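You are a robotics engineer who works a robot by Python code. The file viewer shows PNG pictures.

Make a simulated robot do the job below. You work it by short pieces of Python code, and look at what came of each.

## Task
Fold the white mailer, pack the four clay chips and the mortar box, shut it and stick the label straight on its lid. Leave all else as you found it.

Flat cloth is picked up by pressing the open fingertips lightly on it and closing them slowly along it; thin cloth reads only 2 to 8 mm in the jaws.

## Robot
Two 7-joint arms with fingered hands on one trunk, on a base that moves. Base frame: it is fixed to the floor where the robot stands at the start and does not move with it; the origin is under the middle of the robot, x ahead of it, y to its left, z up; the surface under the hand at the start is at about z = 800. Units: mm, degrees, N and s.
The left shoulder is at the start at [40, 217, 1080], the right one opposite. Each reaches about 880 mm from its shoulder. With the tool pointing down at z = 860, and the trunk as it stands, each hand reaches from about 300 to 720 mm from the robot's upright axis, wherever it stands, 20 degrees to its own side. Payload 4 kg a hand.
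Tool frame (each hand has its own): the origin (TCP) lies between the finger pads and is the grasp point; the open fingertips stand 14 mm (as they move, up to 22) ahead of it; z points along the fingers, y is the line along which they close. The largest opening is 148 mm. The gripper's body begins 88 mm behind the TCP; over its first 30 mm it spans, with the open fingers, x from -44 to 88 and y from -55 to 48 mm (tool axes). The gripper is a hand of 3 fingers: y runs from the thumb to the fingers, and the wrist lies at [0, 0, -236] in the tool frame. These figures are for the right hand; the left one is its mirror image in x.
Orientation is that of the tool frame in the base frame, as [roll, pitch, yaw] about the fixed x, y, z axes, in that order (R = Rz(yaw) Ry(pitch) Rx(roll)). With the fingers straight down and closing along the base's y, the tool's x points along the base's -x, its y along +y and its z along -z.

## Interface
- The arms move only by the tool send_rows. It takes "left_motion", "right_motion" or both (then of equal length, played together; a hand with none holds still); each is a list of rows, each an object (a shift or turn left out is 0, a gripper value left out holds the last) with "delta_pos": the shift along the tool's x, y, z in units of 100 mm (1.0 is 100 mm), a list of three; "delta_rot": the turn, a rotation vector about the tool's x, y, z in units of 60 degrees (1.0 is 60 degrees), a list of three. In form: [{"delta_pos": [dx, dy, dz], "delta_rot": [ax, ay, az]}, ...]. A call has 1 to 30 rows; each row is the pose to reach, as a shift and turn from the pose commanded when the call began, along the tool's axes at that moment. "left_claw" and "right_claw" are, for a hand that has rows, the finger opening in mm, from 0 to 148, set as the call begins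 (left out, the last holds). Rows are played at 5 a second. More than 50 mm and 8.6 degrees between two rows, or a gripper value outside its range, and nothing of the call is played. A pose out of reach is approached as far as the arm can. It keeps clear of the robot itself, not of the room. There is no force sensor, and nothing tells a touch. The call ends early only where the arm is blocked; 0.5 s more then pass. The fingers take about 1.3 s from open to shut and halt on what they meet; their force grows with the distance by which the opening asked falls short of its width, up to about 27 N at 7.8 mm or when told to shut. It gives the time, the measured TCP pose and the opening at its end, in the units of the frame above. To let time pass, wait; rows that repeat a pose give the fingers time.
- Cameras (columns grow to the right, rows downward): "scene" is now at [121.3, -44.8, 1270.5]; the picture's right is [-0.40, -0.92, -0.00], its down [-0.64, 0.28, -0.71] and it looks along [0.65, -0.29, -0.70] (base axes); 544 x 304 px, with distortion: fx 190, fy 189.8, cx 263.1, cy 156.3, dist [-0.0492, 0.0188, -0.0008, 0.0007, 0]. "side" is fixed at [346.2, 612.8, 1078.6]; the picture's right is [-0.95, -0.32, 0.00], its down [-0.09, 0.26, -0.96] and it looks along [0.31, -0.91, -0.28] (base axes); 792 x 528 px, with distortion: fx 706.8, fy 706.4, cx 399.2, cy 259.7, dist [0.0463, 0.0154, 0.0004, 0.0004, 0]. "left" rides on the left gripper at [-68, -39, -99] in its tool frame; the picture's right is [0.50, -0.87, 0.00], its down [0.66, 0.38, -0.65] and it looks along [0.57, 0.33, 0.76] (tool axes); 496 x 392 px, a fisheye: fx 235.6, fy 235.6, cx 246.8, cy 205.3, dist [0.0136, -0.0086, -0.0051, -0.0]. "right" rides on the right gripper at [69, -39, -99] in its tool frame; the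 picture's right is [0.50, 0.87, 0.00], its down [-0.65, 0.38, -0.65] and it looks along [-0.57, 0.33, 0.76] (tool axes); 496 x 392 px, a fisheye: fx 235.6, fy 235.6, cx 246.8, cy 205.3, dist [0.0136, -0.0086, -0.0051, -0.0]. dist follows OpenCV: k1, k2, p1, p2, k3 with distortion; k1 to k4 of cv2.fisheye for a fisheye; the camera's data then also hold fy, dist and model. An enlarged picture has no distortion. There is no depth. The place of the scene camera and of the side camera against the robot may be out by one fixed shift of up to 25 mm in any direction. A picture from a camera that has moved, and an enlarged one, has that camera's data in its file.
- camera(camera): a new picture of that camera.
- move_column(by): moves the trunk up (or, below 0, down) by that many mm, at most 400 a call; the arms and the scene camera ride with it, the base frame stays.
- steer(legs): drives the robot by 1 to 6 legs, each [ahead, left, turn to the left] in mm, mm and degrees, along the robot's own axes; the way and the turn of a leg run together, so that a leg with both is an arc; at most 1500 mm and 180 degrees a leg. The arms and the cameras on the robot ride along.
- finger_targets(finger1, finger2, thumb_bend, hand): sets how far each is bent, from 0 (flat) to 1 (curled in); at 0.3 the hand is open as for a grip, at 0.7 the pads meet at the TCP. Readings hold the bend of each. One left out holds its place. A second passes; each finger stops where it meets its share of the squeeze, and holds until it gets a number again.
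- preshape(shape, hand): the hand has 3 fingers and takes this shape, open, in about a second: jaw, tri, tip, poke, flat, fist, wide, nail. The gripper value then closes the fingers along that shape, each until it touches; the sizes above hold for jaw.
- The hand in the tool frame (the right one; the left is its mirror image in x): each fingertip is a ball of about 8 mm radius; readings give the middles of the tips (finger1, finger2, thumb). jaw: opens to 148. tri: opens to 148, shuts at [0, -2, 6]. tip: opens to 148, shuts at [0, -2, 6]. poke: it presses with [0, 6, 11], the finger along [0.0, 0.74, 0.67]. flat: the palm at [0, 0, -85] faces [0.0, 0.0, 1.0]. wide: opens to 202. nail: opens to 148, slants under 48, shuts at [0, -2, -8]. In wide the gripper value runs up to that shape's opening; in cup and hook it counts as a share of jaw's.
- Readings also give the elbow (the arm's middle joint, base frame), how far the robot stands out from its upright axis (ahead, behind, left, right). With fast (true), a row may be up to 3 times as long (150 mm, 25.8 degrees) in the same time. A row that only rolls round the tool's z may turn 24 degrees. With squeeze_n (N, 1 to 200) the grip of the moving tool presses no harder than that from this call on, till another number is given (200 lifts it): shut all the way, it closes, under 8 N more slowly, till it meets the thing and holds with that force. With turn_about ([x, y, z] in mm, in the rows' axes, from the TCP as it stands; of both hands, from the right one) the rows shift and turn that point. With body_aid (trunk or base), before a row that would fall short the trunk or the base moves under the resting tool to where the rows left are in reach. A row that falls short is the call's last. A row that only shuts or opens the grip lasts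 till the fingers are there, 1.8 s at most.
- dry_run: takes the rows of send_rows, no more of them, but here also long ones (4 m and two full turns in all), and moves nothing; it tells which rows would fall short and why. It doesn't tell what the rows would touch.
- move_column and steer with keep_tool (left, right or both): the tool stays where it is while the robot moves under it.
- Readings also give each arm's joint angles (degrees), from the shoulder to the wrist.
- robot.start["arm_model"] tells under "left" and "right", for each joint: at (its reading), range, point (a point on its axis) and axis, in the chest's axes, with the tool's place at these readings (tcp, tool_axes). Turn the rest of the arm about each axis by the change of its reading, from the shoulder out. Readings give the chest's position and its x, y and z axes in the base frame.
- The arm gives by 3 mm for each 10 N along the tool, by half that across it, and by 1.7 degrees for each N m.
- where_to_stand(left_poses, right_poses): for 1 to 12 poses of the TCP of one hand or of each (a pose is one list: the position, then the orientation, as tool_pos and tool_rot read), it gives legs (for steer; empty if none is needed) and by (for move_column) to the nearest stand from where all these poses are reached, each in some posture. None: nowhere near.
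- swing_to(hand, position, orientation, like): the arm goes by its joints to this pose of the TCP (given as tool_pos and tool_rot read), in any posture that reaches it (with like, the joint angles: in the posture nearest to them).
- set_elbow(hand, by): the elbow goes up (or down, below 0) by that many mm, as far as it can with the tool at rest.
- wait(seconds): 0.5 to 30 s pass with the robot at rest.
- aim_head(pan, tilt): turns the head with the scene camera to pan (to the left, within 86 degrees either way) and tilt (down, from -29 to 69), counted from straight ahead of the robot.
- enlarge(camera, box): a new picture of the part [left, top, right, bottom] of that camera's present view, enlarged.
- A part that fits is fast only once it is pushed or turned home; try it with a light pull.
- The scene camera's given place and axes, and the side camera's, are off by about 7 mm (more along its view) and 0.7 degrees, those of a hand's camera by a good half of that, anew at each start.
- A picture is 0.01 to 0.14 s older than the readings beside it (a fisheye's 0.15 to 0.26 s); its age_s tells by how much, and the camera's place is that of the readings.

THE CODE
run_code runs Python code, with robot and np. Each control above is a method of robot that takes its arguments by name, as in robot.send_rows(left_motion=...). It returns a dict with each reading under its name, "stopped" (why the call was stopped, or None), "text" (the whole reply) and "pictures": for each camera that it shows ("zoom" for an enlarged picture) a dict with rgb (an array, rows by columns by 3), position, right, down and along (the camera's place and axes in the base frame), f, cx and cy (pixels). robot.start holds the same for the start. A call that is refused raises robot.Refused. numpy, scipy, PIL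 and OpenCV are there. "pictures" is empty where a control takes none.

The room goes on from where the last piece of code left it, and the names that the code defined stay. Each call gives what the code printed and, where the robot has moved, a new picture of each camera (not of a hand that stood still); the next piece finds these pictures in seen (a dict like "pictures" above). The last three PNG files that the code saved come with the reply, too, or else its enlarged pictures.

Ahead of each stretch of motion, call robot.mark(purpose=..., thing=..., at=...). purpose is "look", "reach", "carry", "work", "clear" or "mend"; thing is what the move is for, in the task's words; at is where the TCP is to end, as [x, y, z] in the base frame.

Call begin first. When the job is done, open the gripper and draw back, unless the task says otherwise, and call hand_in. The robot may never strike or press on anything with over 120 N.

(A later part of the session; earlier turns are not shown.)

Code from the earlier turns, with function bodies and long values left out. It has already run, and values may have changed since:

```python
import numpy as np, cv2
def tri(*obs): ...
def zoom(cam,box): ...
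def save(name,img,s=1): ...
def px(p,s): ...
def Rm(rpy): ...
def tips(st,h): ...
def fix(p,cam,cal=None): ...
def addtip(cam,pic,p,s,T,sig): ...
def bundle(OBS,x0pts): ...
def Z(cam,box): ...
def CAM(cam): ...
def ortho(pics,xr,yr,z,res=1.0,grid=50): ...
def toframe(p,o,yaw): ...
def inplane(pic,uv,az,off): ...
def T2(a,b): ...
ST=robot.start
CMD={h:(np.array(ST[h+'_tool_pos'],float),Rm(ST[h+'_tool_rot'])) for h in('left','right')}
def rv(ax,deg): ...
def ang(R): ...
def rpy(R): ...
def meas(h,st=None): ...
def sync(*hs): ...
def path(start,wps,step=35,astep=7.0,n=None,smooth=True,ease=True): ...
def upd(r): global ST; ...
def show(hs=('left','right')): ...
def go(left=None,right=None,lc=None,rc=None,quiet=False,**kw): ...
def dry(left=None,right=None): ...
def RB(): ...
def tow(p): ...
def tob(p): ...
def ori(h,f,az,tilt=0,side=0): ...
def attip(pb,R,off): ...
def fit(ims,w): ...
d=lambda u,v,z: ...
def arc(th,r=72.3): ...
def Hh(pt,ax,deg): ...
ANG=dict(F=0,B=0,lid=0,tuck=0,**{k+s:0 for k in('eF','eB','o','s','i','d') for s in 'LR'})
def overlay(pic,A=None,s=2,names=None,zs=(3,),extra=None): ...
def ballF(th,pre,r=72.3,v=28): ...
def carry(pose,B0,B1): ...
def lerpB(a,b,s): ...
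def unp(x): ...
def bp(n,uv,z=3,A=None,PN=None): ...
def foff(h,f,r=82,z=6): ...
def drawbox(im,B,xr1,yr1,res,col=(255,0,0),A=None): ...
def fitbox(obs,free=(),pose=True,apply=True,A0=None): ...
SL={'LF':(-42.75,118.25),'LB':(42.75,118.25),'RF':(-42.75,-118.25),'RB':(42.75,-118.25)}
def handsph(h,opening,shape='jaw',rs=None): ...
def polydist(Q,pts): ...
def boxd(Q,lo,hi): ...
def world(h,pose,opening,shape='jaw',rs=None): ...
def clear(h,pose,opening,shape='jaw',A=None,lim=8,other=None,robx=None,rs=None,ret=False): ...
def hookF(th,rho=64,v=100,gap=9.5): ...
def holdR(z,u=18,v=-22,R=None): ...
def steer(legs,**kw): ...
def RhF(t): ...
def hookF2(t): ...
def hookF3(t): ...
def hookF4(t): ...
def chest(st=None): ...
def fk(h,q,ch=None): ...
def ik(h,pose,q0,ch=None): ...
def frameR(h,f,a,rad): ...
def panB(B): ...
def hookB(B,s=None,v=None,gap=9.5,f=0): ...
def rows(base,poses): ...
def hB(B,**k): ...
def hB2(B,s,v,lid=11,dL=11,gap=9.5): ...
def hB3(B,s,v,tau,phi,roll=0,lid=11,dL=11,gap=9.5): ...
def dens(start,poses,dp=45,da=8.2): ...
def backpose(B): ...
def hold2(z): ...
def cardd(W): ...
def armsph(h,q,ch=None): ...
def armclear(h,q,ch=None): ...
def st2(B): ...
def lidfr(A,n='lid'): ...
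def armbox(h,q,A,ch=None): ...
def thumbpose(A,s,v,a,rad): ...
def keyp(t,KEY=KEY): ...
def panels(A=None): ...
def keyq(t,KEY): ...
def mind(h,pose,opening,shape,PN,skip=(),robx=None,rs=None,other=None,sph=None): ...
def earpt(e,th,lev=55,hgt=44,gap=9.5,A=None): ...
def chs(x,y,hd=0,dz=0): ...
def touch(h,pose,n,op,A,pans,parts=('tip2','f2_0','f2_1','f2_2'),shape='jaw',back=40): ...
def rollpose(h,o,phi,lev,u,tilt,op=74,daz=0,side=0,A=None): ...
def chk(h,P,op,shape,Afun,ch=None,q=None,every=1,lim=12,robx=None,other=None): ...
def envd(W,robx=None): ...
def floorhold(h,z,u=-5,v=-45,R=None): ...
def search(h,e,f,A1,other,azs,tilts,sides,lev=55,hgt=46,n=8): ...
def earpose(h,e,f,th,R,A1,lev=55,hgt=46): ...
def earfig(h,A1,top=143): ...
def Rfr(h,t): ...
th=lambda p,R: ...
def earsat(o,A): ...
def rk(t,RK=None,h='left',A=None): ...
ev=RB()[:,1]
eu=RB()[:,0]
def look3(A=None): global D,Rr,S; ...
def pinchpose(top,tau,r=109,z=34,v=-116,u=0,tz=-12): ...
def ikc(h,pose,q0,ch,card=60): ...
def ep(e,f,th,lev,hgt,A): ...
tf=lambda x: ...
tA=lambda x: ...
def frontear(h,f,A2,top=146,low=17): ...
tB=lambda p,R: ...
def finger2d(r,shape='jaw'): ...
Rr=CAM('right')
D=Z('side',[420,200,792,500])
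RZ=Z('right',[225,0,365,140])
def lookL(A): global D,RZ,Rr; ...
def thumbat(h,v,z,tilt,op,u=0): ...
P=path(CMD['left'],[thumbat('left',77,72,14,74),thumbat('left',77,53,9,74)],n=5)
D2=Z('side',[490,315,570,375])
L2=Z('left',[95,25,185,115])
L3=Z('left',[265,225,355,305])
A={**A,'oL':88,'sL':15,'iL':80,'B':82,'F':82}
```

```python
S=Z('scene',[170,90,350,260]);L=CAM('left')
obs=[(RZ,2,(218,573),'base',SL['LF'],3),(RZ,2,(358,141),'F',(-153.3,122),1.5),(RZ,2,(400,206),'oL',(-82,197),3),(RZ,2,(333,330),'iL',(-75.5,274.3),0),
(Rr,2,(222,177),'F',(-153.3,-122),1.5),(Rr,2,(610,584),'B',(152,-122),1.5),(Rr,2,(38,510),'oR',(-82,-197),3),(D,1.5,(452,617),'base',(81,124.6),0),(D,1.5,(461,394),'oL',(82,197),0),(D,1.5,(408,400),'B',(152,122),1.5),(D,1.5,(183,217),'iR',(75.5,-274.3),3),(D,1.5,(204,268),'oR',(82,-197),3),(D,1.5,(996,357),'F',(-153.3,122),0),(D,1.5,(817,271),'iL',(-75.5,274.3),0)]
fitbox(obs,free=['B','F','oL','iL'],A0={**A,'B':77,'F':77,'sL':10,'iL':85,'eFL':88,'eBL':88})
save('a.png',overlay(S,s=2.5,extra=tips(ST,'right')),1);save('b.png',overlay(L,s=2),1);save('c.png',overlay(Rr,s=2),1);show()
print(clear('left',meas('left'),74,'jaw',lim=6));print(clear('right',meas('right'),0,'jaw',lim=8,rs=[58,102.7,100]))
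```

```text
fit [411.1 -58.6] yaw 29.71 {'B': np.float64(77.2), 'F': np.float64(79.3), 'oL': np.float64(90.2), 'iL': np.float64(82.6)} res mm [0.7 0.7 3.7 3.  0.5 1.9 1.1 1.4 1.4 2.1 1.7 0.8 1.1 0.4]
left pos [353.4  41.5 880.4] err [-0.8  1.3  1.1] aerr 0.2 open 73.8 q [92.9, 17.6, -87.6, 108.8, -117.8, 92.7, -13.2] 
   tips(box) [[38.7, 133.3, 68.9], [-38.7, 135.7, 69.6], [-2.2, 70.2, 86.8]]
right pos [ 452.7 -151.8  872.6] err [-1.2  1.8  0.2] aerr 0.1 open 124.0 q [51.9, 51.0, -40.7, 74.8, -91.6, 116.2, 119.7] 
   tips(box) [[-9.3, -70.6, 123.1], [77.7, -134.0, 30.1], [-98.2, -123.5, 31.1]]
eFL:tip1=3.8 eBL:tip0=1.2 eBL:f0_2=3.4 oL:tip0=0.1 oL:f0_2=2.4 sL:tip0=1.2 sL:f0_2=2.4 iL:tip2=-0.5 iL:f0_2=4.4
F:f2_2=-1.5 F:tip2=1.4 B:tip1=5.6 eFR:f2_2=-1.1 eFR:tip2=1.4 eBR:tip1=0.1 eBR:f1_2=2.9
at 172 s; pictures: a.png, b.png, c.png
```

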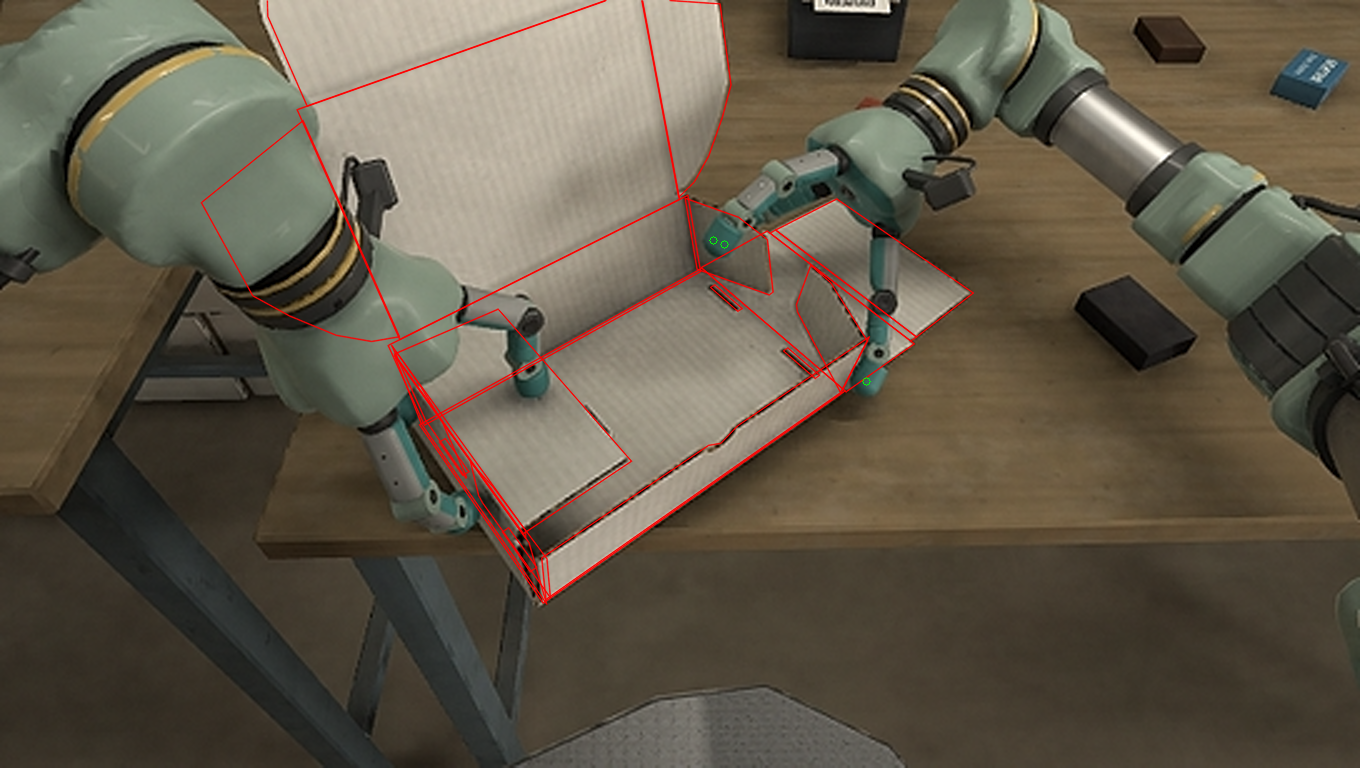

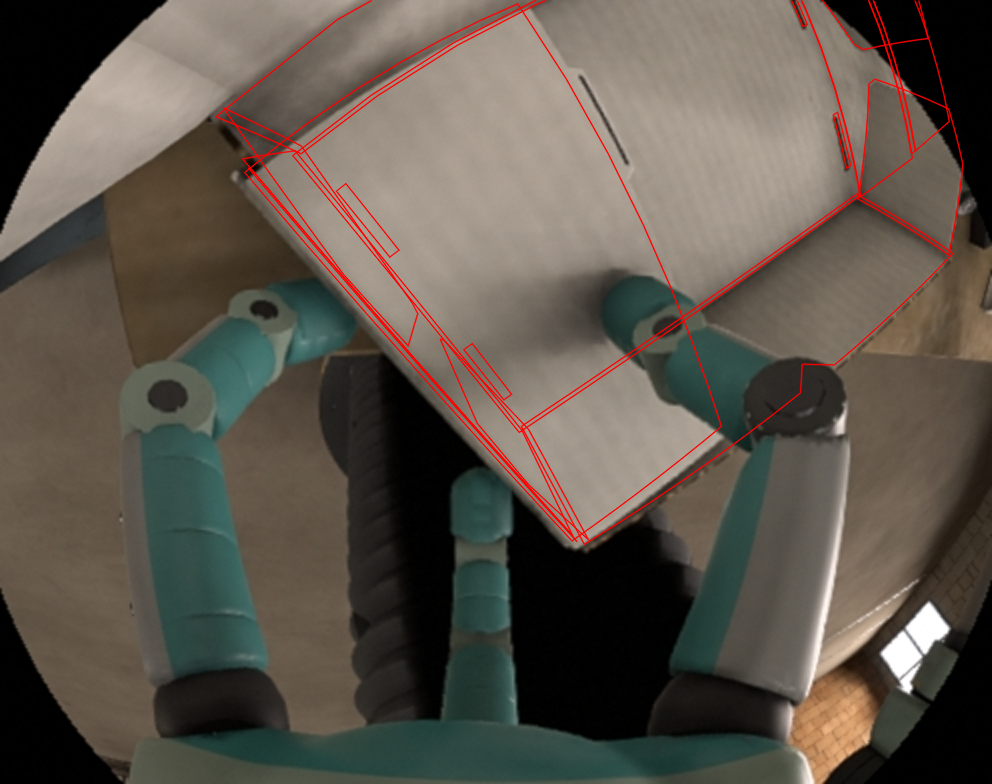

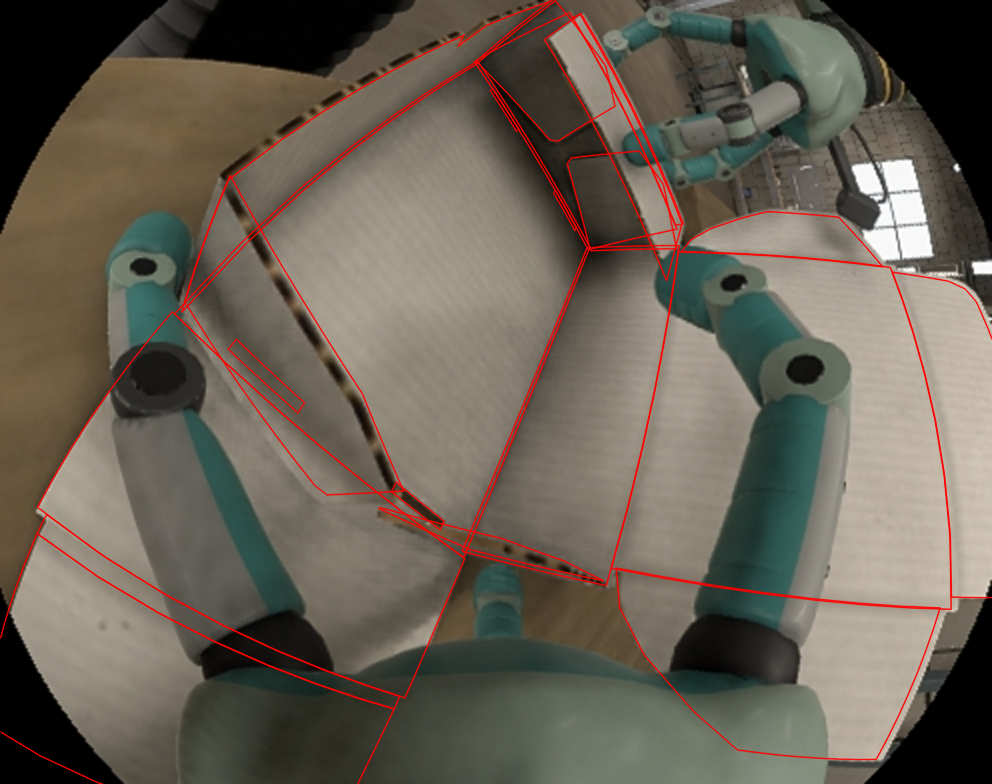

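```python
ev=RB()[:,1];eu=RB()[:,0]
robot.mark(purpose='mend',thing='front and back walls of the white mailer',at=pinchpose(0,62,r=112.3,z=33,v=-125,u=0.6,tz=-14.3)[0].round().tolist())
pv=pinchpose(0,62,r=112.3,z=33,v=-136,u=0.6,tz=-14.3)
for dv in np.arange(0,25,.5):
    c=clear('right',(pv[0]+dv*ev,pv[1]),0,'jaw',lim=0,rs=[58,112.3,112.3])
    if c: print(dv,c);break
pV=(pv[0]+(dv+1.5)*ev,pv[1]);q,e=ik('right',pv,ST['right_joint angles']);print(q.round(),e,armclear('right',q))
r=upd(robot.finger_targets(finger2=0.0,thumb_bend=0.0,hand='right'))
pl=thumbat('left',81,91,27,74);print(np.round(tob(pl[0]+pl[1]@foff('left',0,45))))
go(left=path(CMD['left'],[pl],n=4),right=path(CMD['right'],[pv],n=4));print(ST['right_fingertips'])
go(right=path(CMD['right'],[pV],n=3)+[pV]);show(['left'])
A={**ANG,'oL':84}
lookL(A)
```

```text
6.5 F:f2_2=-0.1 B:f1_2=-0.2
[ 57.  48. -46.  70. -95. 120. 115.] 0.011320936923043898 {'card': 59, 'other': 511, 'table': 79}
[ 39. 141.  60.]
t 174.6
left pos [348.3  49.5 875.3] err [-1.5  0.6  0.2] aerr 0.1 open 73.1 q [85.8, 26.0, -82.9, 117.7, -123.0, 83.4, -6.9] 
   tips(box) [[36.6, 141.8, 60.8], [-39.8, 140.9, 60.7], [-1.1, 81.9, 91.1]]
right pos [ 458.6 -142.9  875.6] err [-1.1 -0.3  0.5] aerr 0.3 open 135.4 q [56.6, 48.7, -44.7, 71.6, -94.6, 119.8, 116.3] 
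   tips(box) [[-1.6, -64.3, 125.1], [93.7, -131.3, 33.5], [-96.3, -134.7, 33.2]]
[[50.8, 28.4, 6.0], [-94.1, 54.2, -10.7], [-0.1, -110.9, -13.4]]
t 176.0
right pos [ 455.4 -135.   876.3] err [-0.4  0.7  1.2] aerr 0.3 open 135.4 q [55.9, 48.4, -43.9, 73.3, -94.3, 118.4, 118.4] 
   tips(box) [[-0.4, -55.9, 125.8], [99.5, -125.4, 34.4], [-95.2, -126.1, 33.9]]
left pos [347.9  49.9 875.2] err [-1.9  1.   0.1] aerr 0.2 open 74.1 q [85.8, 26.0, -82.9, 117.7, -122.9, 83.4, -7.0] 
   tips(box) [[37.8, 142.1, 60.6], [-39.9, 141.6, 60.6], [-1.4, 82.4, 91.0]]
at 176 s; pictures: scene, right, left, side, c.png, b.png, a.png
```

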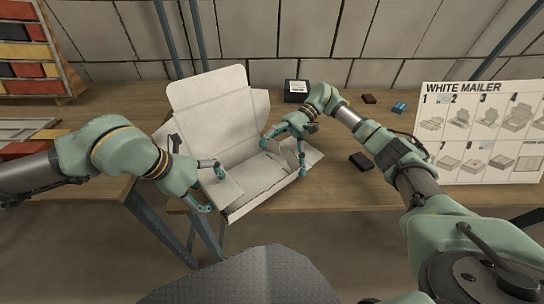

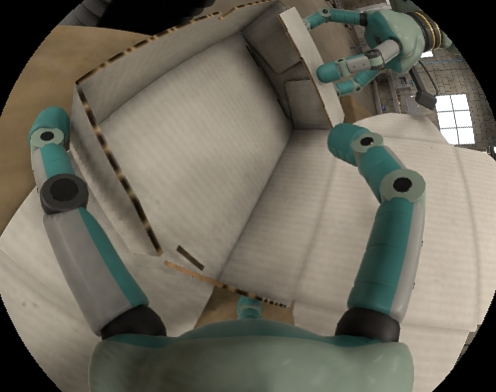

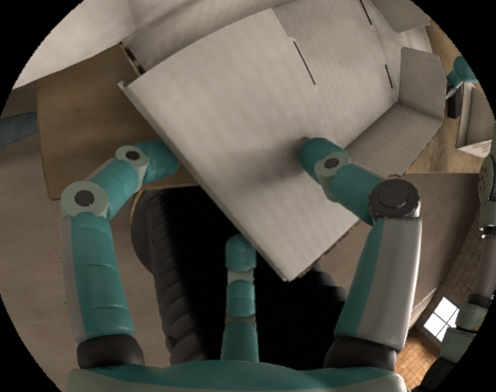

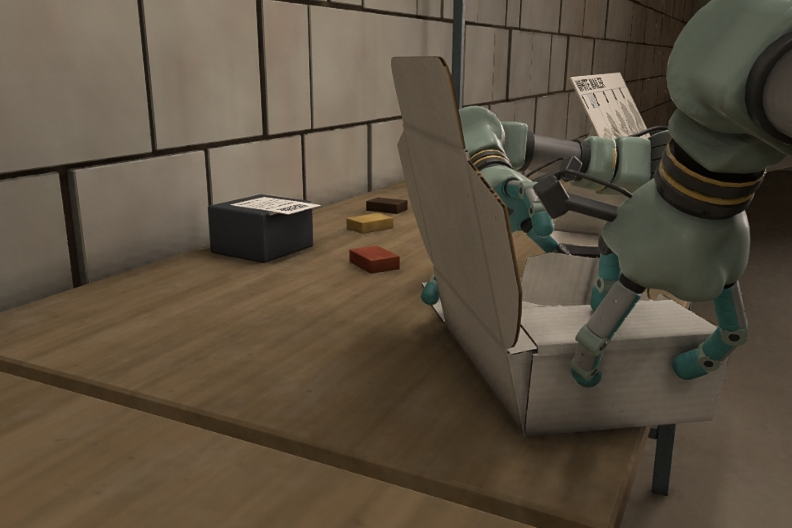

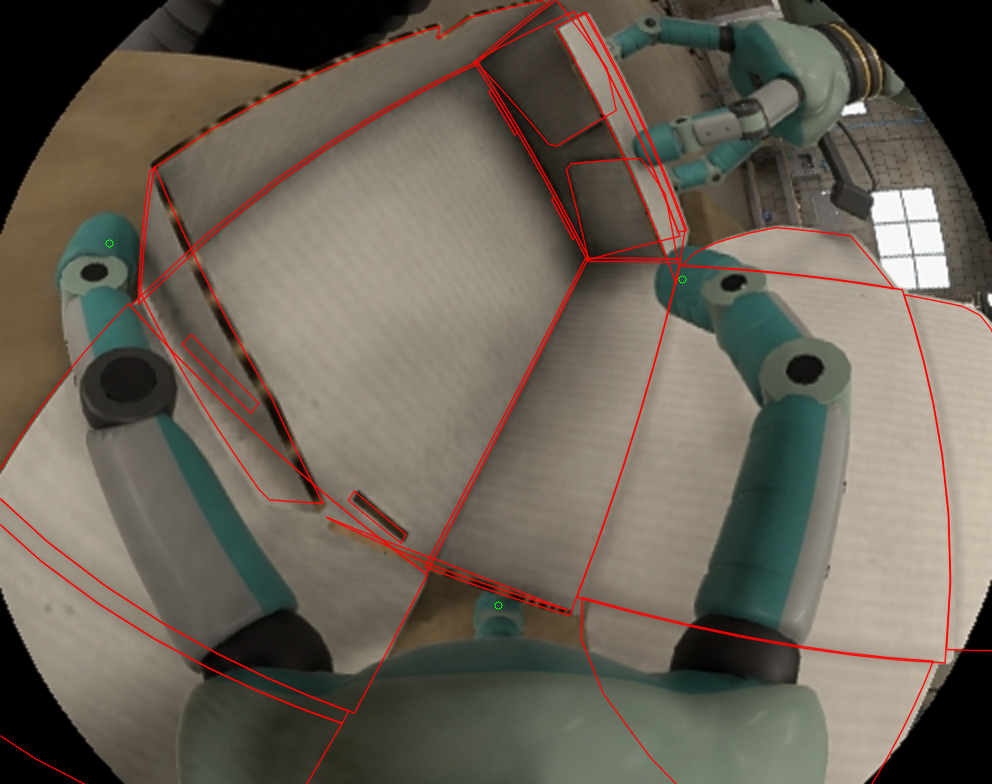

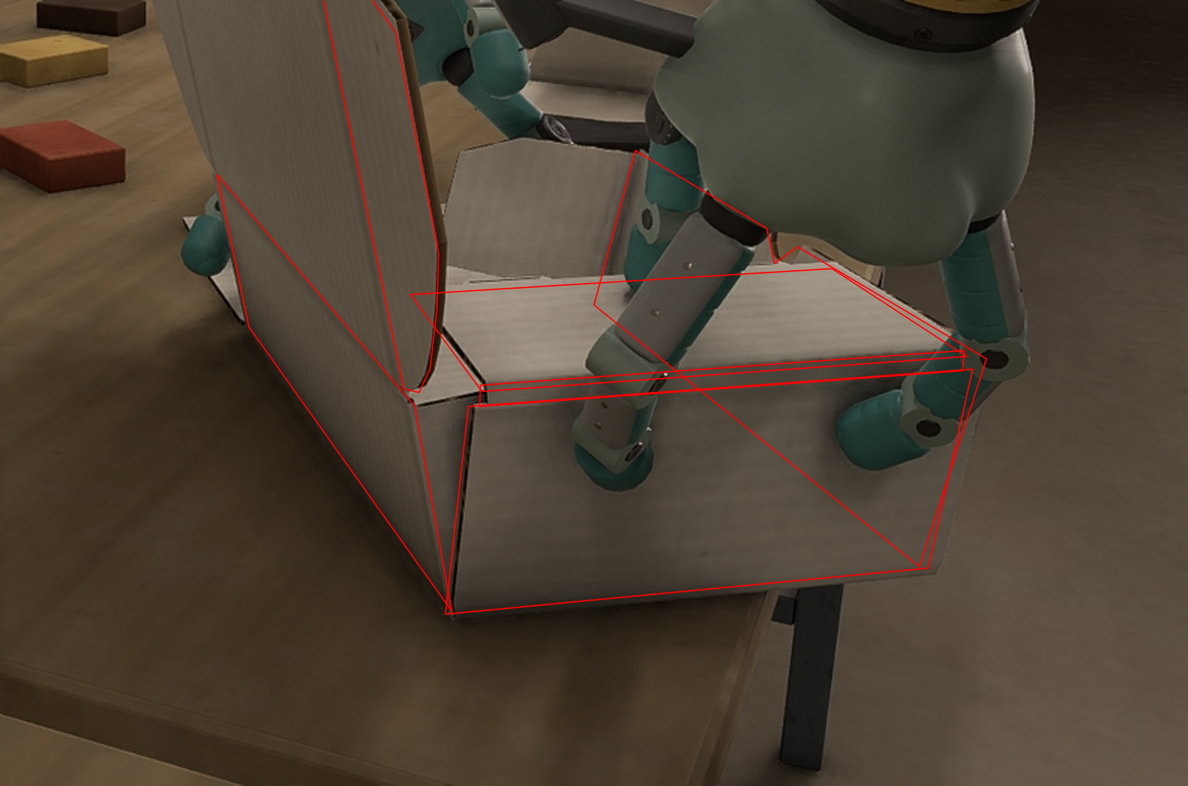

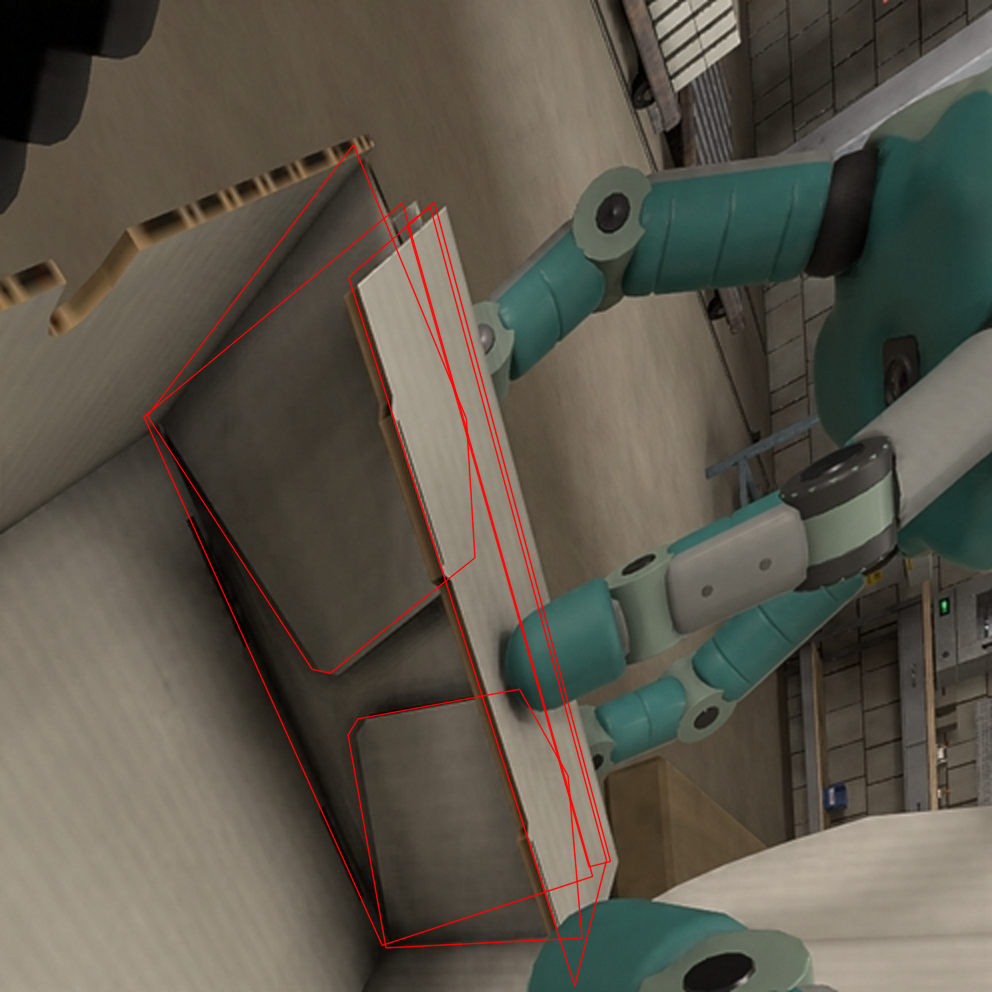

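```python
robot.mark(purpose='work',thing='front and back walls of the white mailer',at=CMD['right'][0].round().tolist())
go(right=[(CMD['right'][0]+1.5*ev-0.8*eu,CMD['right'][1])],squeeze_n=14,quiet=True)
r=upd(robot.finger_targets(finger2=0.07,thumb_bend=0.07,hand='right'));print(ST['right_fingertips'],ST['right_bend']);show()
lookL(A)
```

```text
[[50.8, 28.4, 6.0], [-93.3, 53.2, -9.2], [-0.2, -107.0, -9.4]] [0.43, 0.08, 0.08]
left pos [348.2  50.1 876.3] err [-1.6  1.2  1.2] aerr 0.1 open 74.5 q [85.9, 26.0, -82.9, 117.7, -122.8, 83.5, -7.0] 
   tips(box) [[38.6, 143.8, 61.6], [-40.2, 143.2, 61.2], [-1.0, 82.4, 92.1]]
right pos [ 454.  -132.9  876.3] err [-0.3  1.8  1.2] aerr 0.3 open 131.1 q [55.6, 48.4, -43.7, 73.9, -94.2, 118.0, 119.0] 
   tips(box) [[-0.6, -53.2, 125.7], [93.4, -118.9, 33.8], [-91.9, -119.5, 33.8]]
at 178 s; pictures: scene, right, side, c.png, b.png, a.png
```

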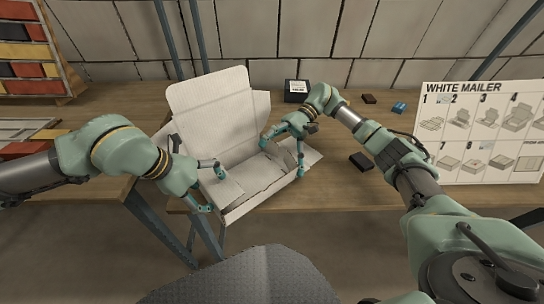

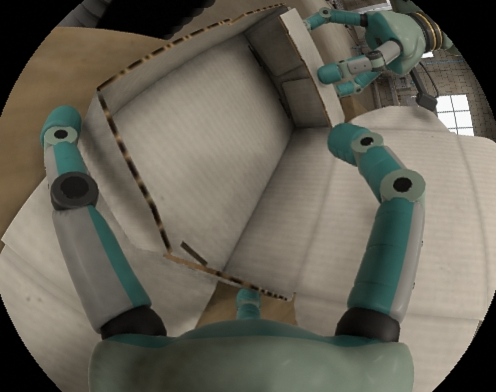

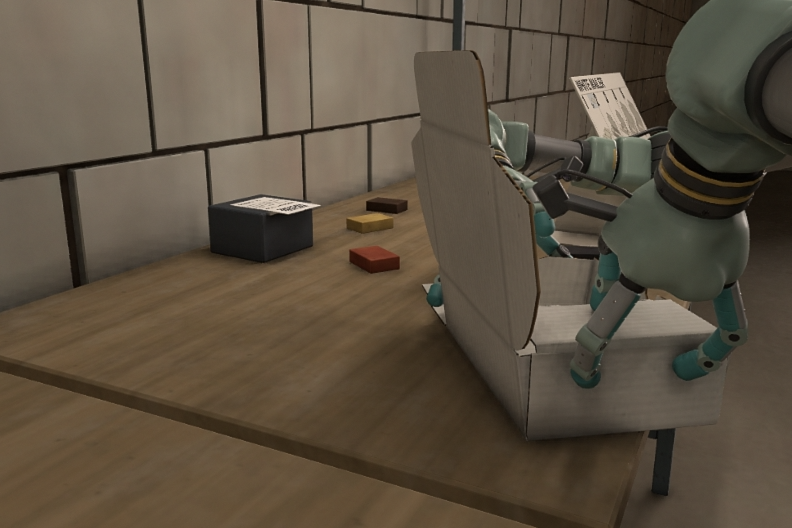

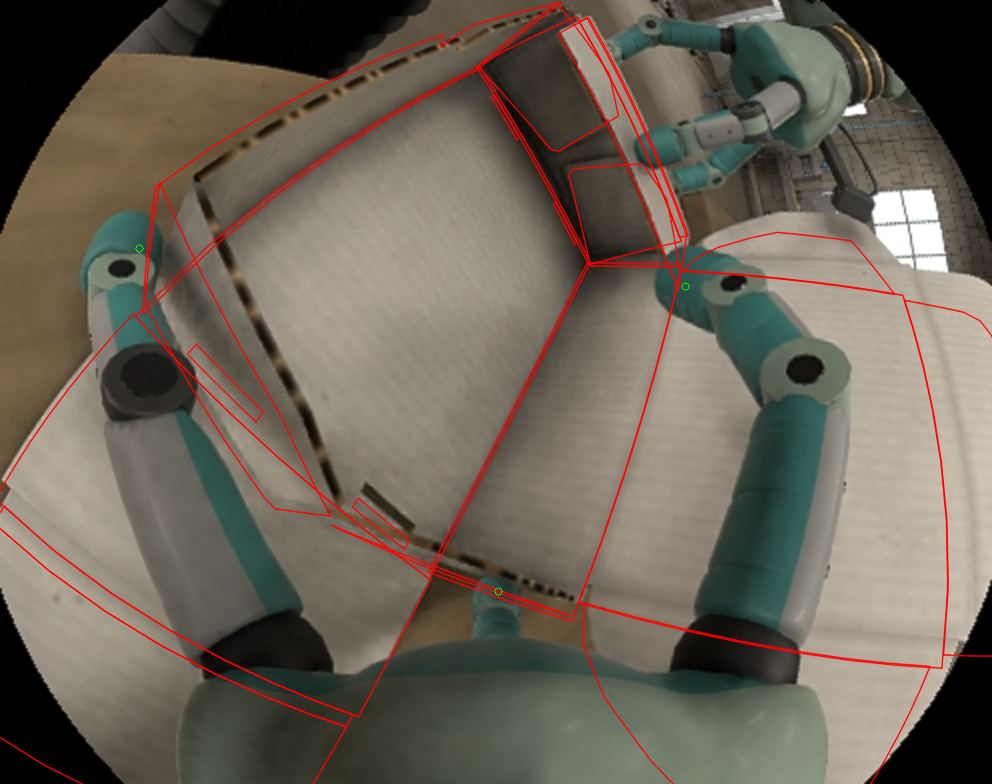

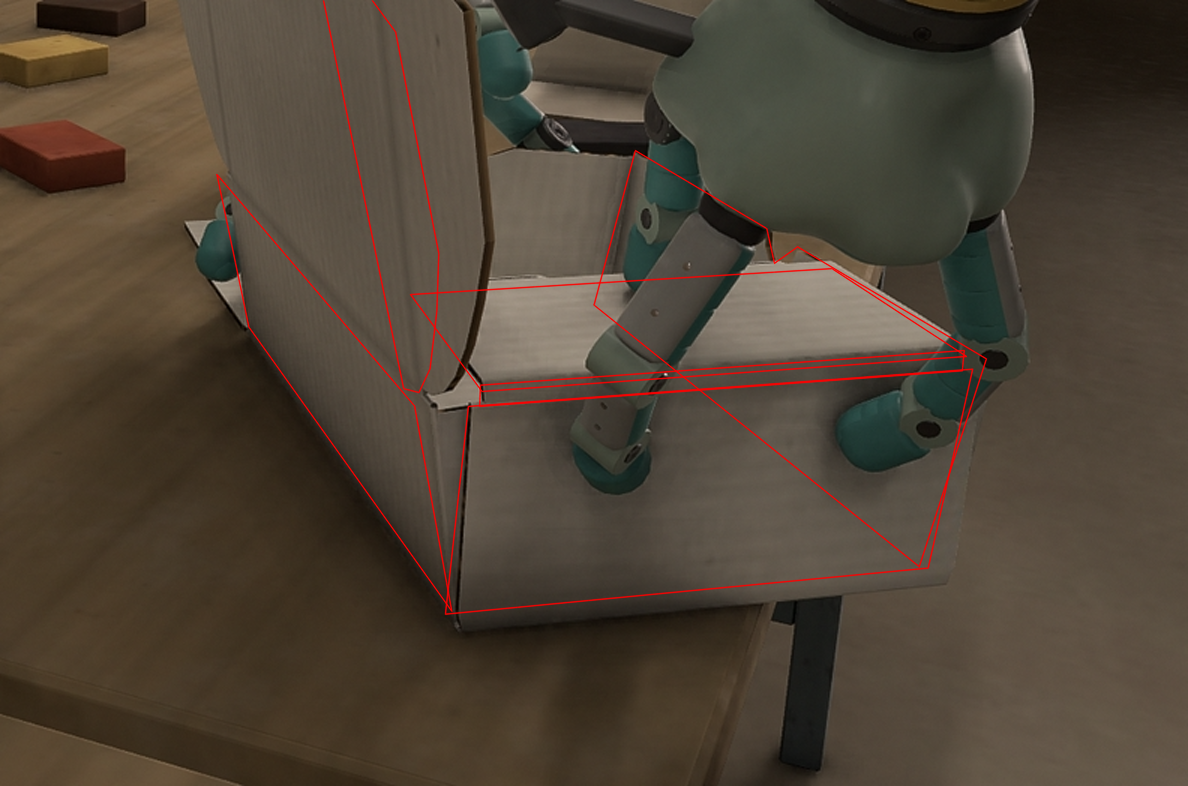

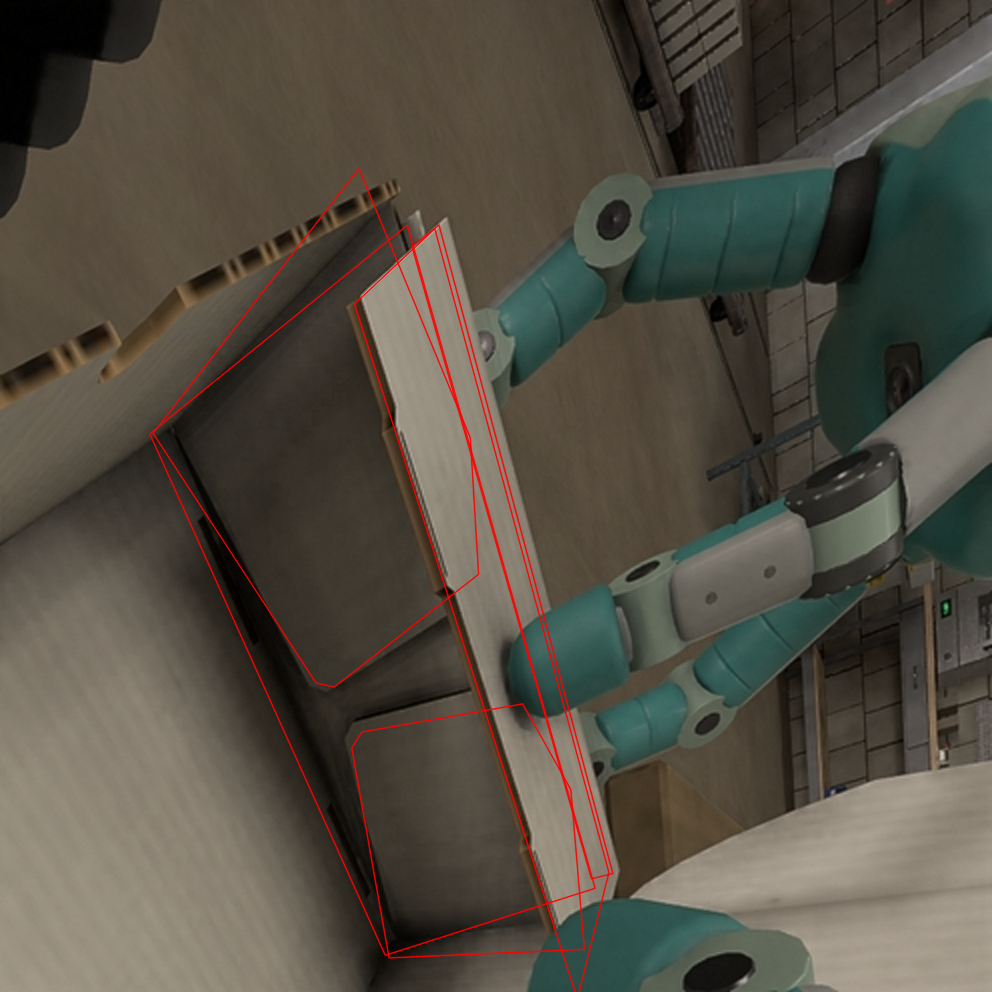

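```python
obs=[(D,1.5,(461,629),'base',(81,124.6),0),(D,1.5,(471,407),'oL',(82,197),3),(D,1.5,(433,404),'B',(152,122),3),(D,1.5,(185,221),'iR',(75.5,-274.3),3),
(Rr,2,(196,180),'F',(-153.3,-122),3),(Rr,2,(582,600),'B',(152,-122),3),(Rr,2,(388,508),'base',(43,-118),3),
(RZ,2,(394,186),'F',(-153.3,122),3),(RZ,2,(416,212),'oL',(-82,197),3),(RZ,2,(228,580),'base',(-43,118),3),(RZ,2,(360,298),'iL',(-75.5,274.3),3)]
A=fitbox(obs,['F','B','oL','iL'])
eu,ev,ez=RB().T
lookL(ANG);show()
```

```text
fit [406.7 -52.5] yaw 29.64 {'F': np.float64(83.3), 'B': np.float64(79.3), 'oL': np.float64(87.2), 'iL': np.float64(79.8)} res mm [1.3 1.3 2.8 0.1 0.4 2.7 0.8 0.2 2.3 1.1 1.1]
left pos [348.2  50.1 876.3] err [-1.6  1.2  1.2] aerr 0.1 open 74.5 q [85.9, 26.0, -82.9, 117.7, -122.8, 83.5, -7.0] 
   tips(box) [[39.3, 136.3, 61.6], [-39.5, 135.6, 61.2], [-0.2, 74.8, 92.1]]
right pos [ 454.  -132.9  876.3] err [-0.3  1.8  1.2] aerr 0.3 open 131.1 q [55.6, 48.4, -43.7, 73.9, -94.2, 118.0, 119.0] 
   tips(box) [[0.3, -60.8, 125.7], [94.4, -126.4, 33.8], [-90.9, -127.2, 33.8]]
at 178 s; pictures: c.png, b.png, a.png
```

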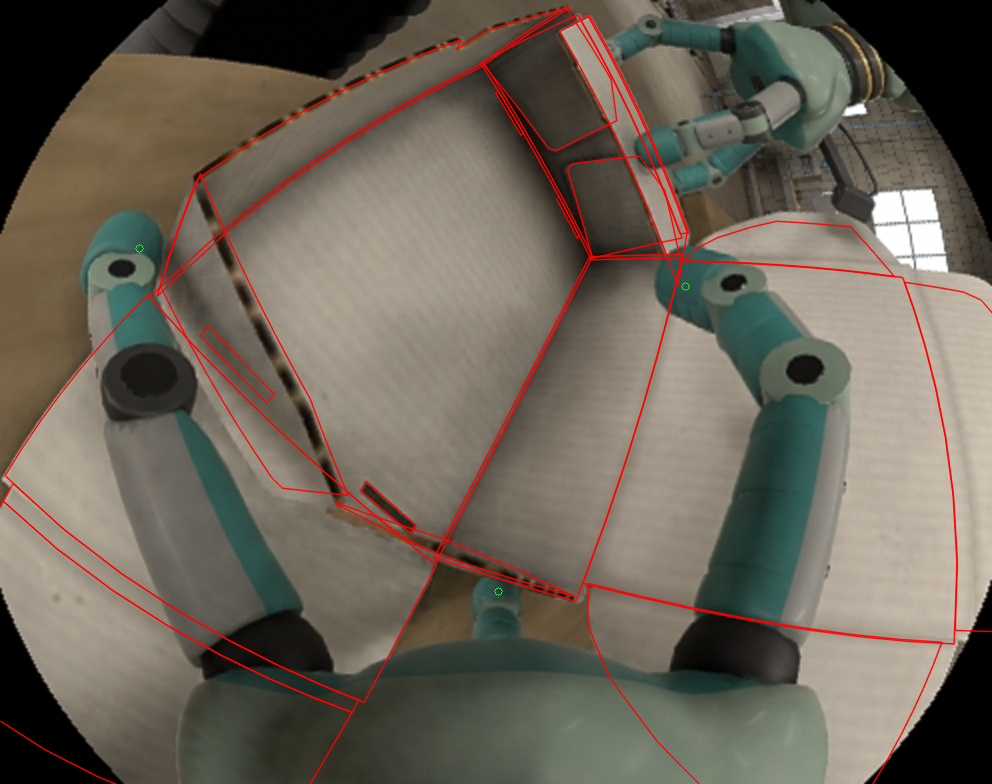

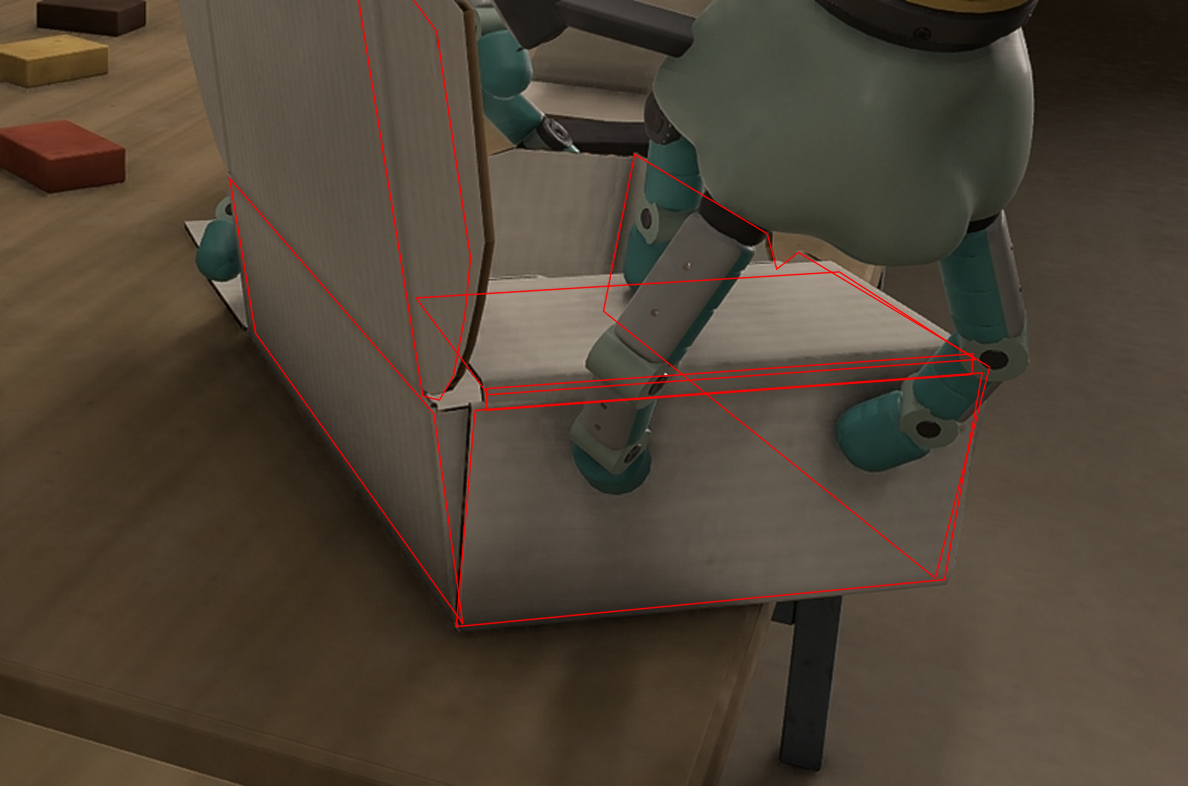

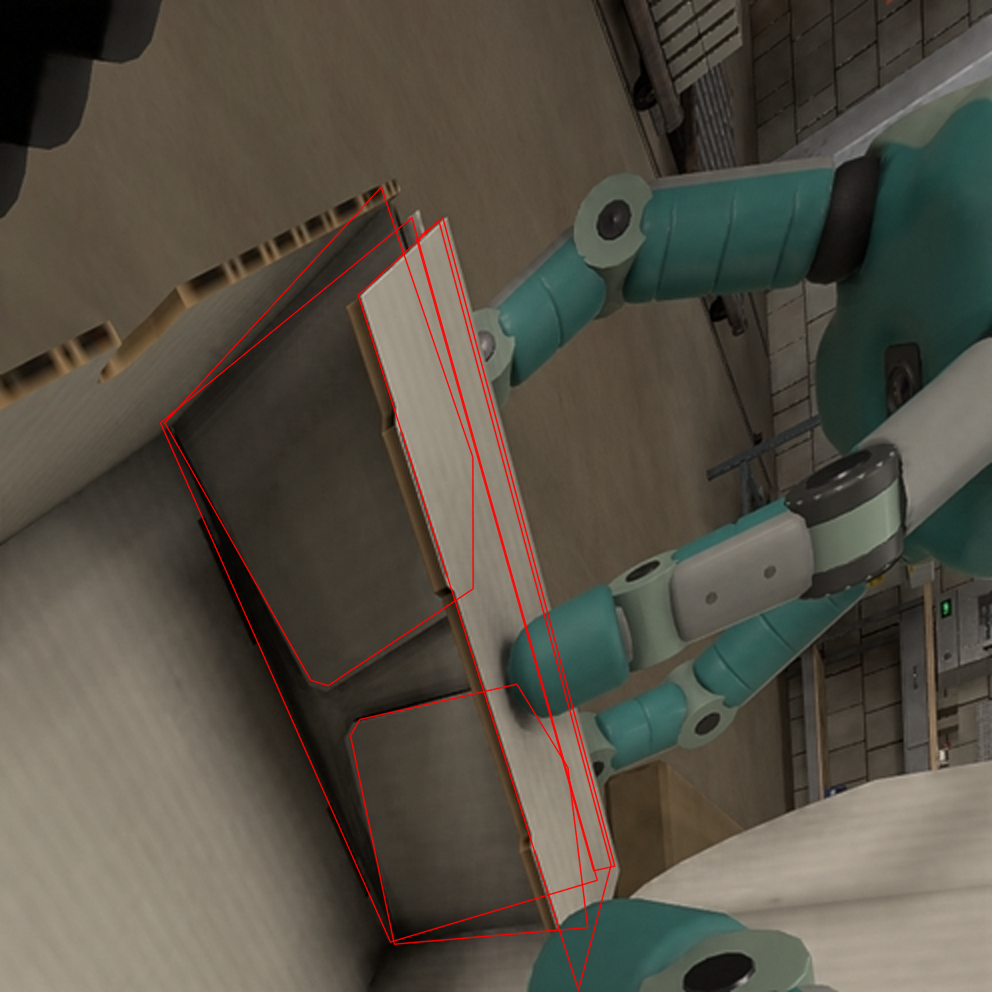

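```python
print({k:ST[k] for k in ST if 'right' in k and 'bend' in k})
p,R=CMD['right']
robot.mark(purpose='work',thing='white mailer: front and back walls',at=list(p-1.5*ev))
go(right=[(p-1.5*ev,R)],squeeze_n=24,quiet=True)
r=upd(robot.finger_targets(finger2=0.12,thumb_bend=0.12,hand='right'))
print(r['text'][-900:])
show();lookL(ANG)
```

```text
{'right_bend': [0.43, 0.08, 0.08]}
76.2]
left_tool_rot: [-153.2, 0.0, -150.3]
left_opening: 73.4
left_shape: jaw
left_bend: [0.5, 0.49, 0.51]
left_fingertips: [[-39.4, 23.2, 5.5], [39.2, 22.7, 6.7], [0.2, -45.3, 6.3]]
left_joint angles: [85.9, 26.1, -82.9, 117.7, -122.7, 83.6, -7.2]
left_elbow: [196.2, 402.3, 1054.1]
right_tool_pos: [455.1, -136.6, 876.2]
right_tool_rot: [136.6, -49.4, 170.9]
right_opening: 124.7
right_shape: fingers
right_bend: [0.43, 0.13, 0.12]
right_fingertips: [[50.8, 28.4, 6.0], [-88.1, 50.5, -3.7], [-0.9, -100.9, -5.3]]
right_joint angles: [55.8, 48.6, -43.9, 73.6, -94.3, 118.3, 118.3]
right_elbow: [298.9, -422.2, 949.2]
trunk travel left (down, up): [-250.0, 255.0]
robot x, y, heading: [-80.2, -33.5, 15.0]
stands out: [602.0, 276.0, 411.0, 555.0]
chest position: [-76.2, -31.9, 1078.1]
chest axes: [[0.966, 0.2586, -0.0043], [-0.2586, 0.966, 0.0012], [0.0045, 0.0, 1.0]]
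head pan, tilt: [-23.7, 44.4]
left pos [347.3  50.3 876.2] err [-2.5  1.4  1.1] aerr 0.2 open 73.4 q [85.9, 26.1, -82.9, 117.7, -122.7, 83.6, -7.2] 
   tips(box) [[38.6, 136.9, 61.6], [-40.0, 135.9, 60.8], [-0.9, 75.4, 91.8]]
right pos [ 455.1 -136.6  876.2] err [ 0.  -0.6  1.1] aerr 0.5 open 124.7 q [55.8, 48.6, -43.9, 73.6, -94.3, 118.3, 118.3] 
   tips(box) [[-0.8, -64.3, 125.4], [88.7, -124.1, 34.4], [-86.0, -126.4, 33.7]]
at 180 s; pictures: scene, right, side, c.png, b.png, a.png
```

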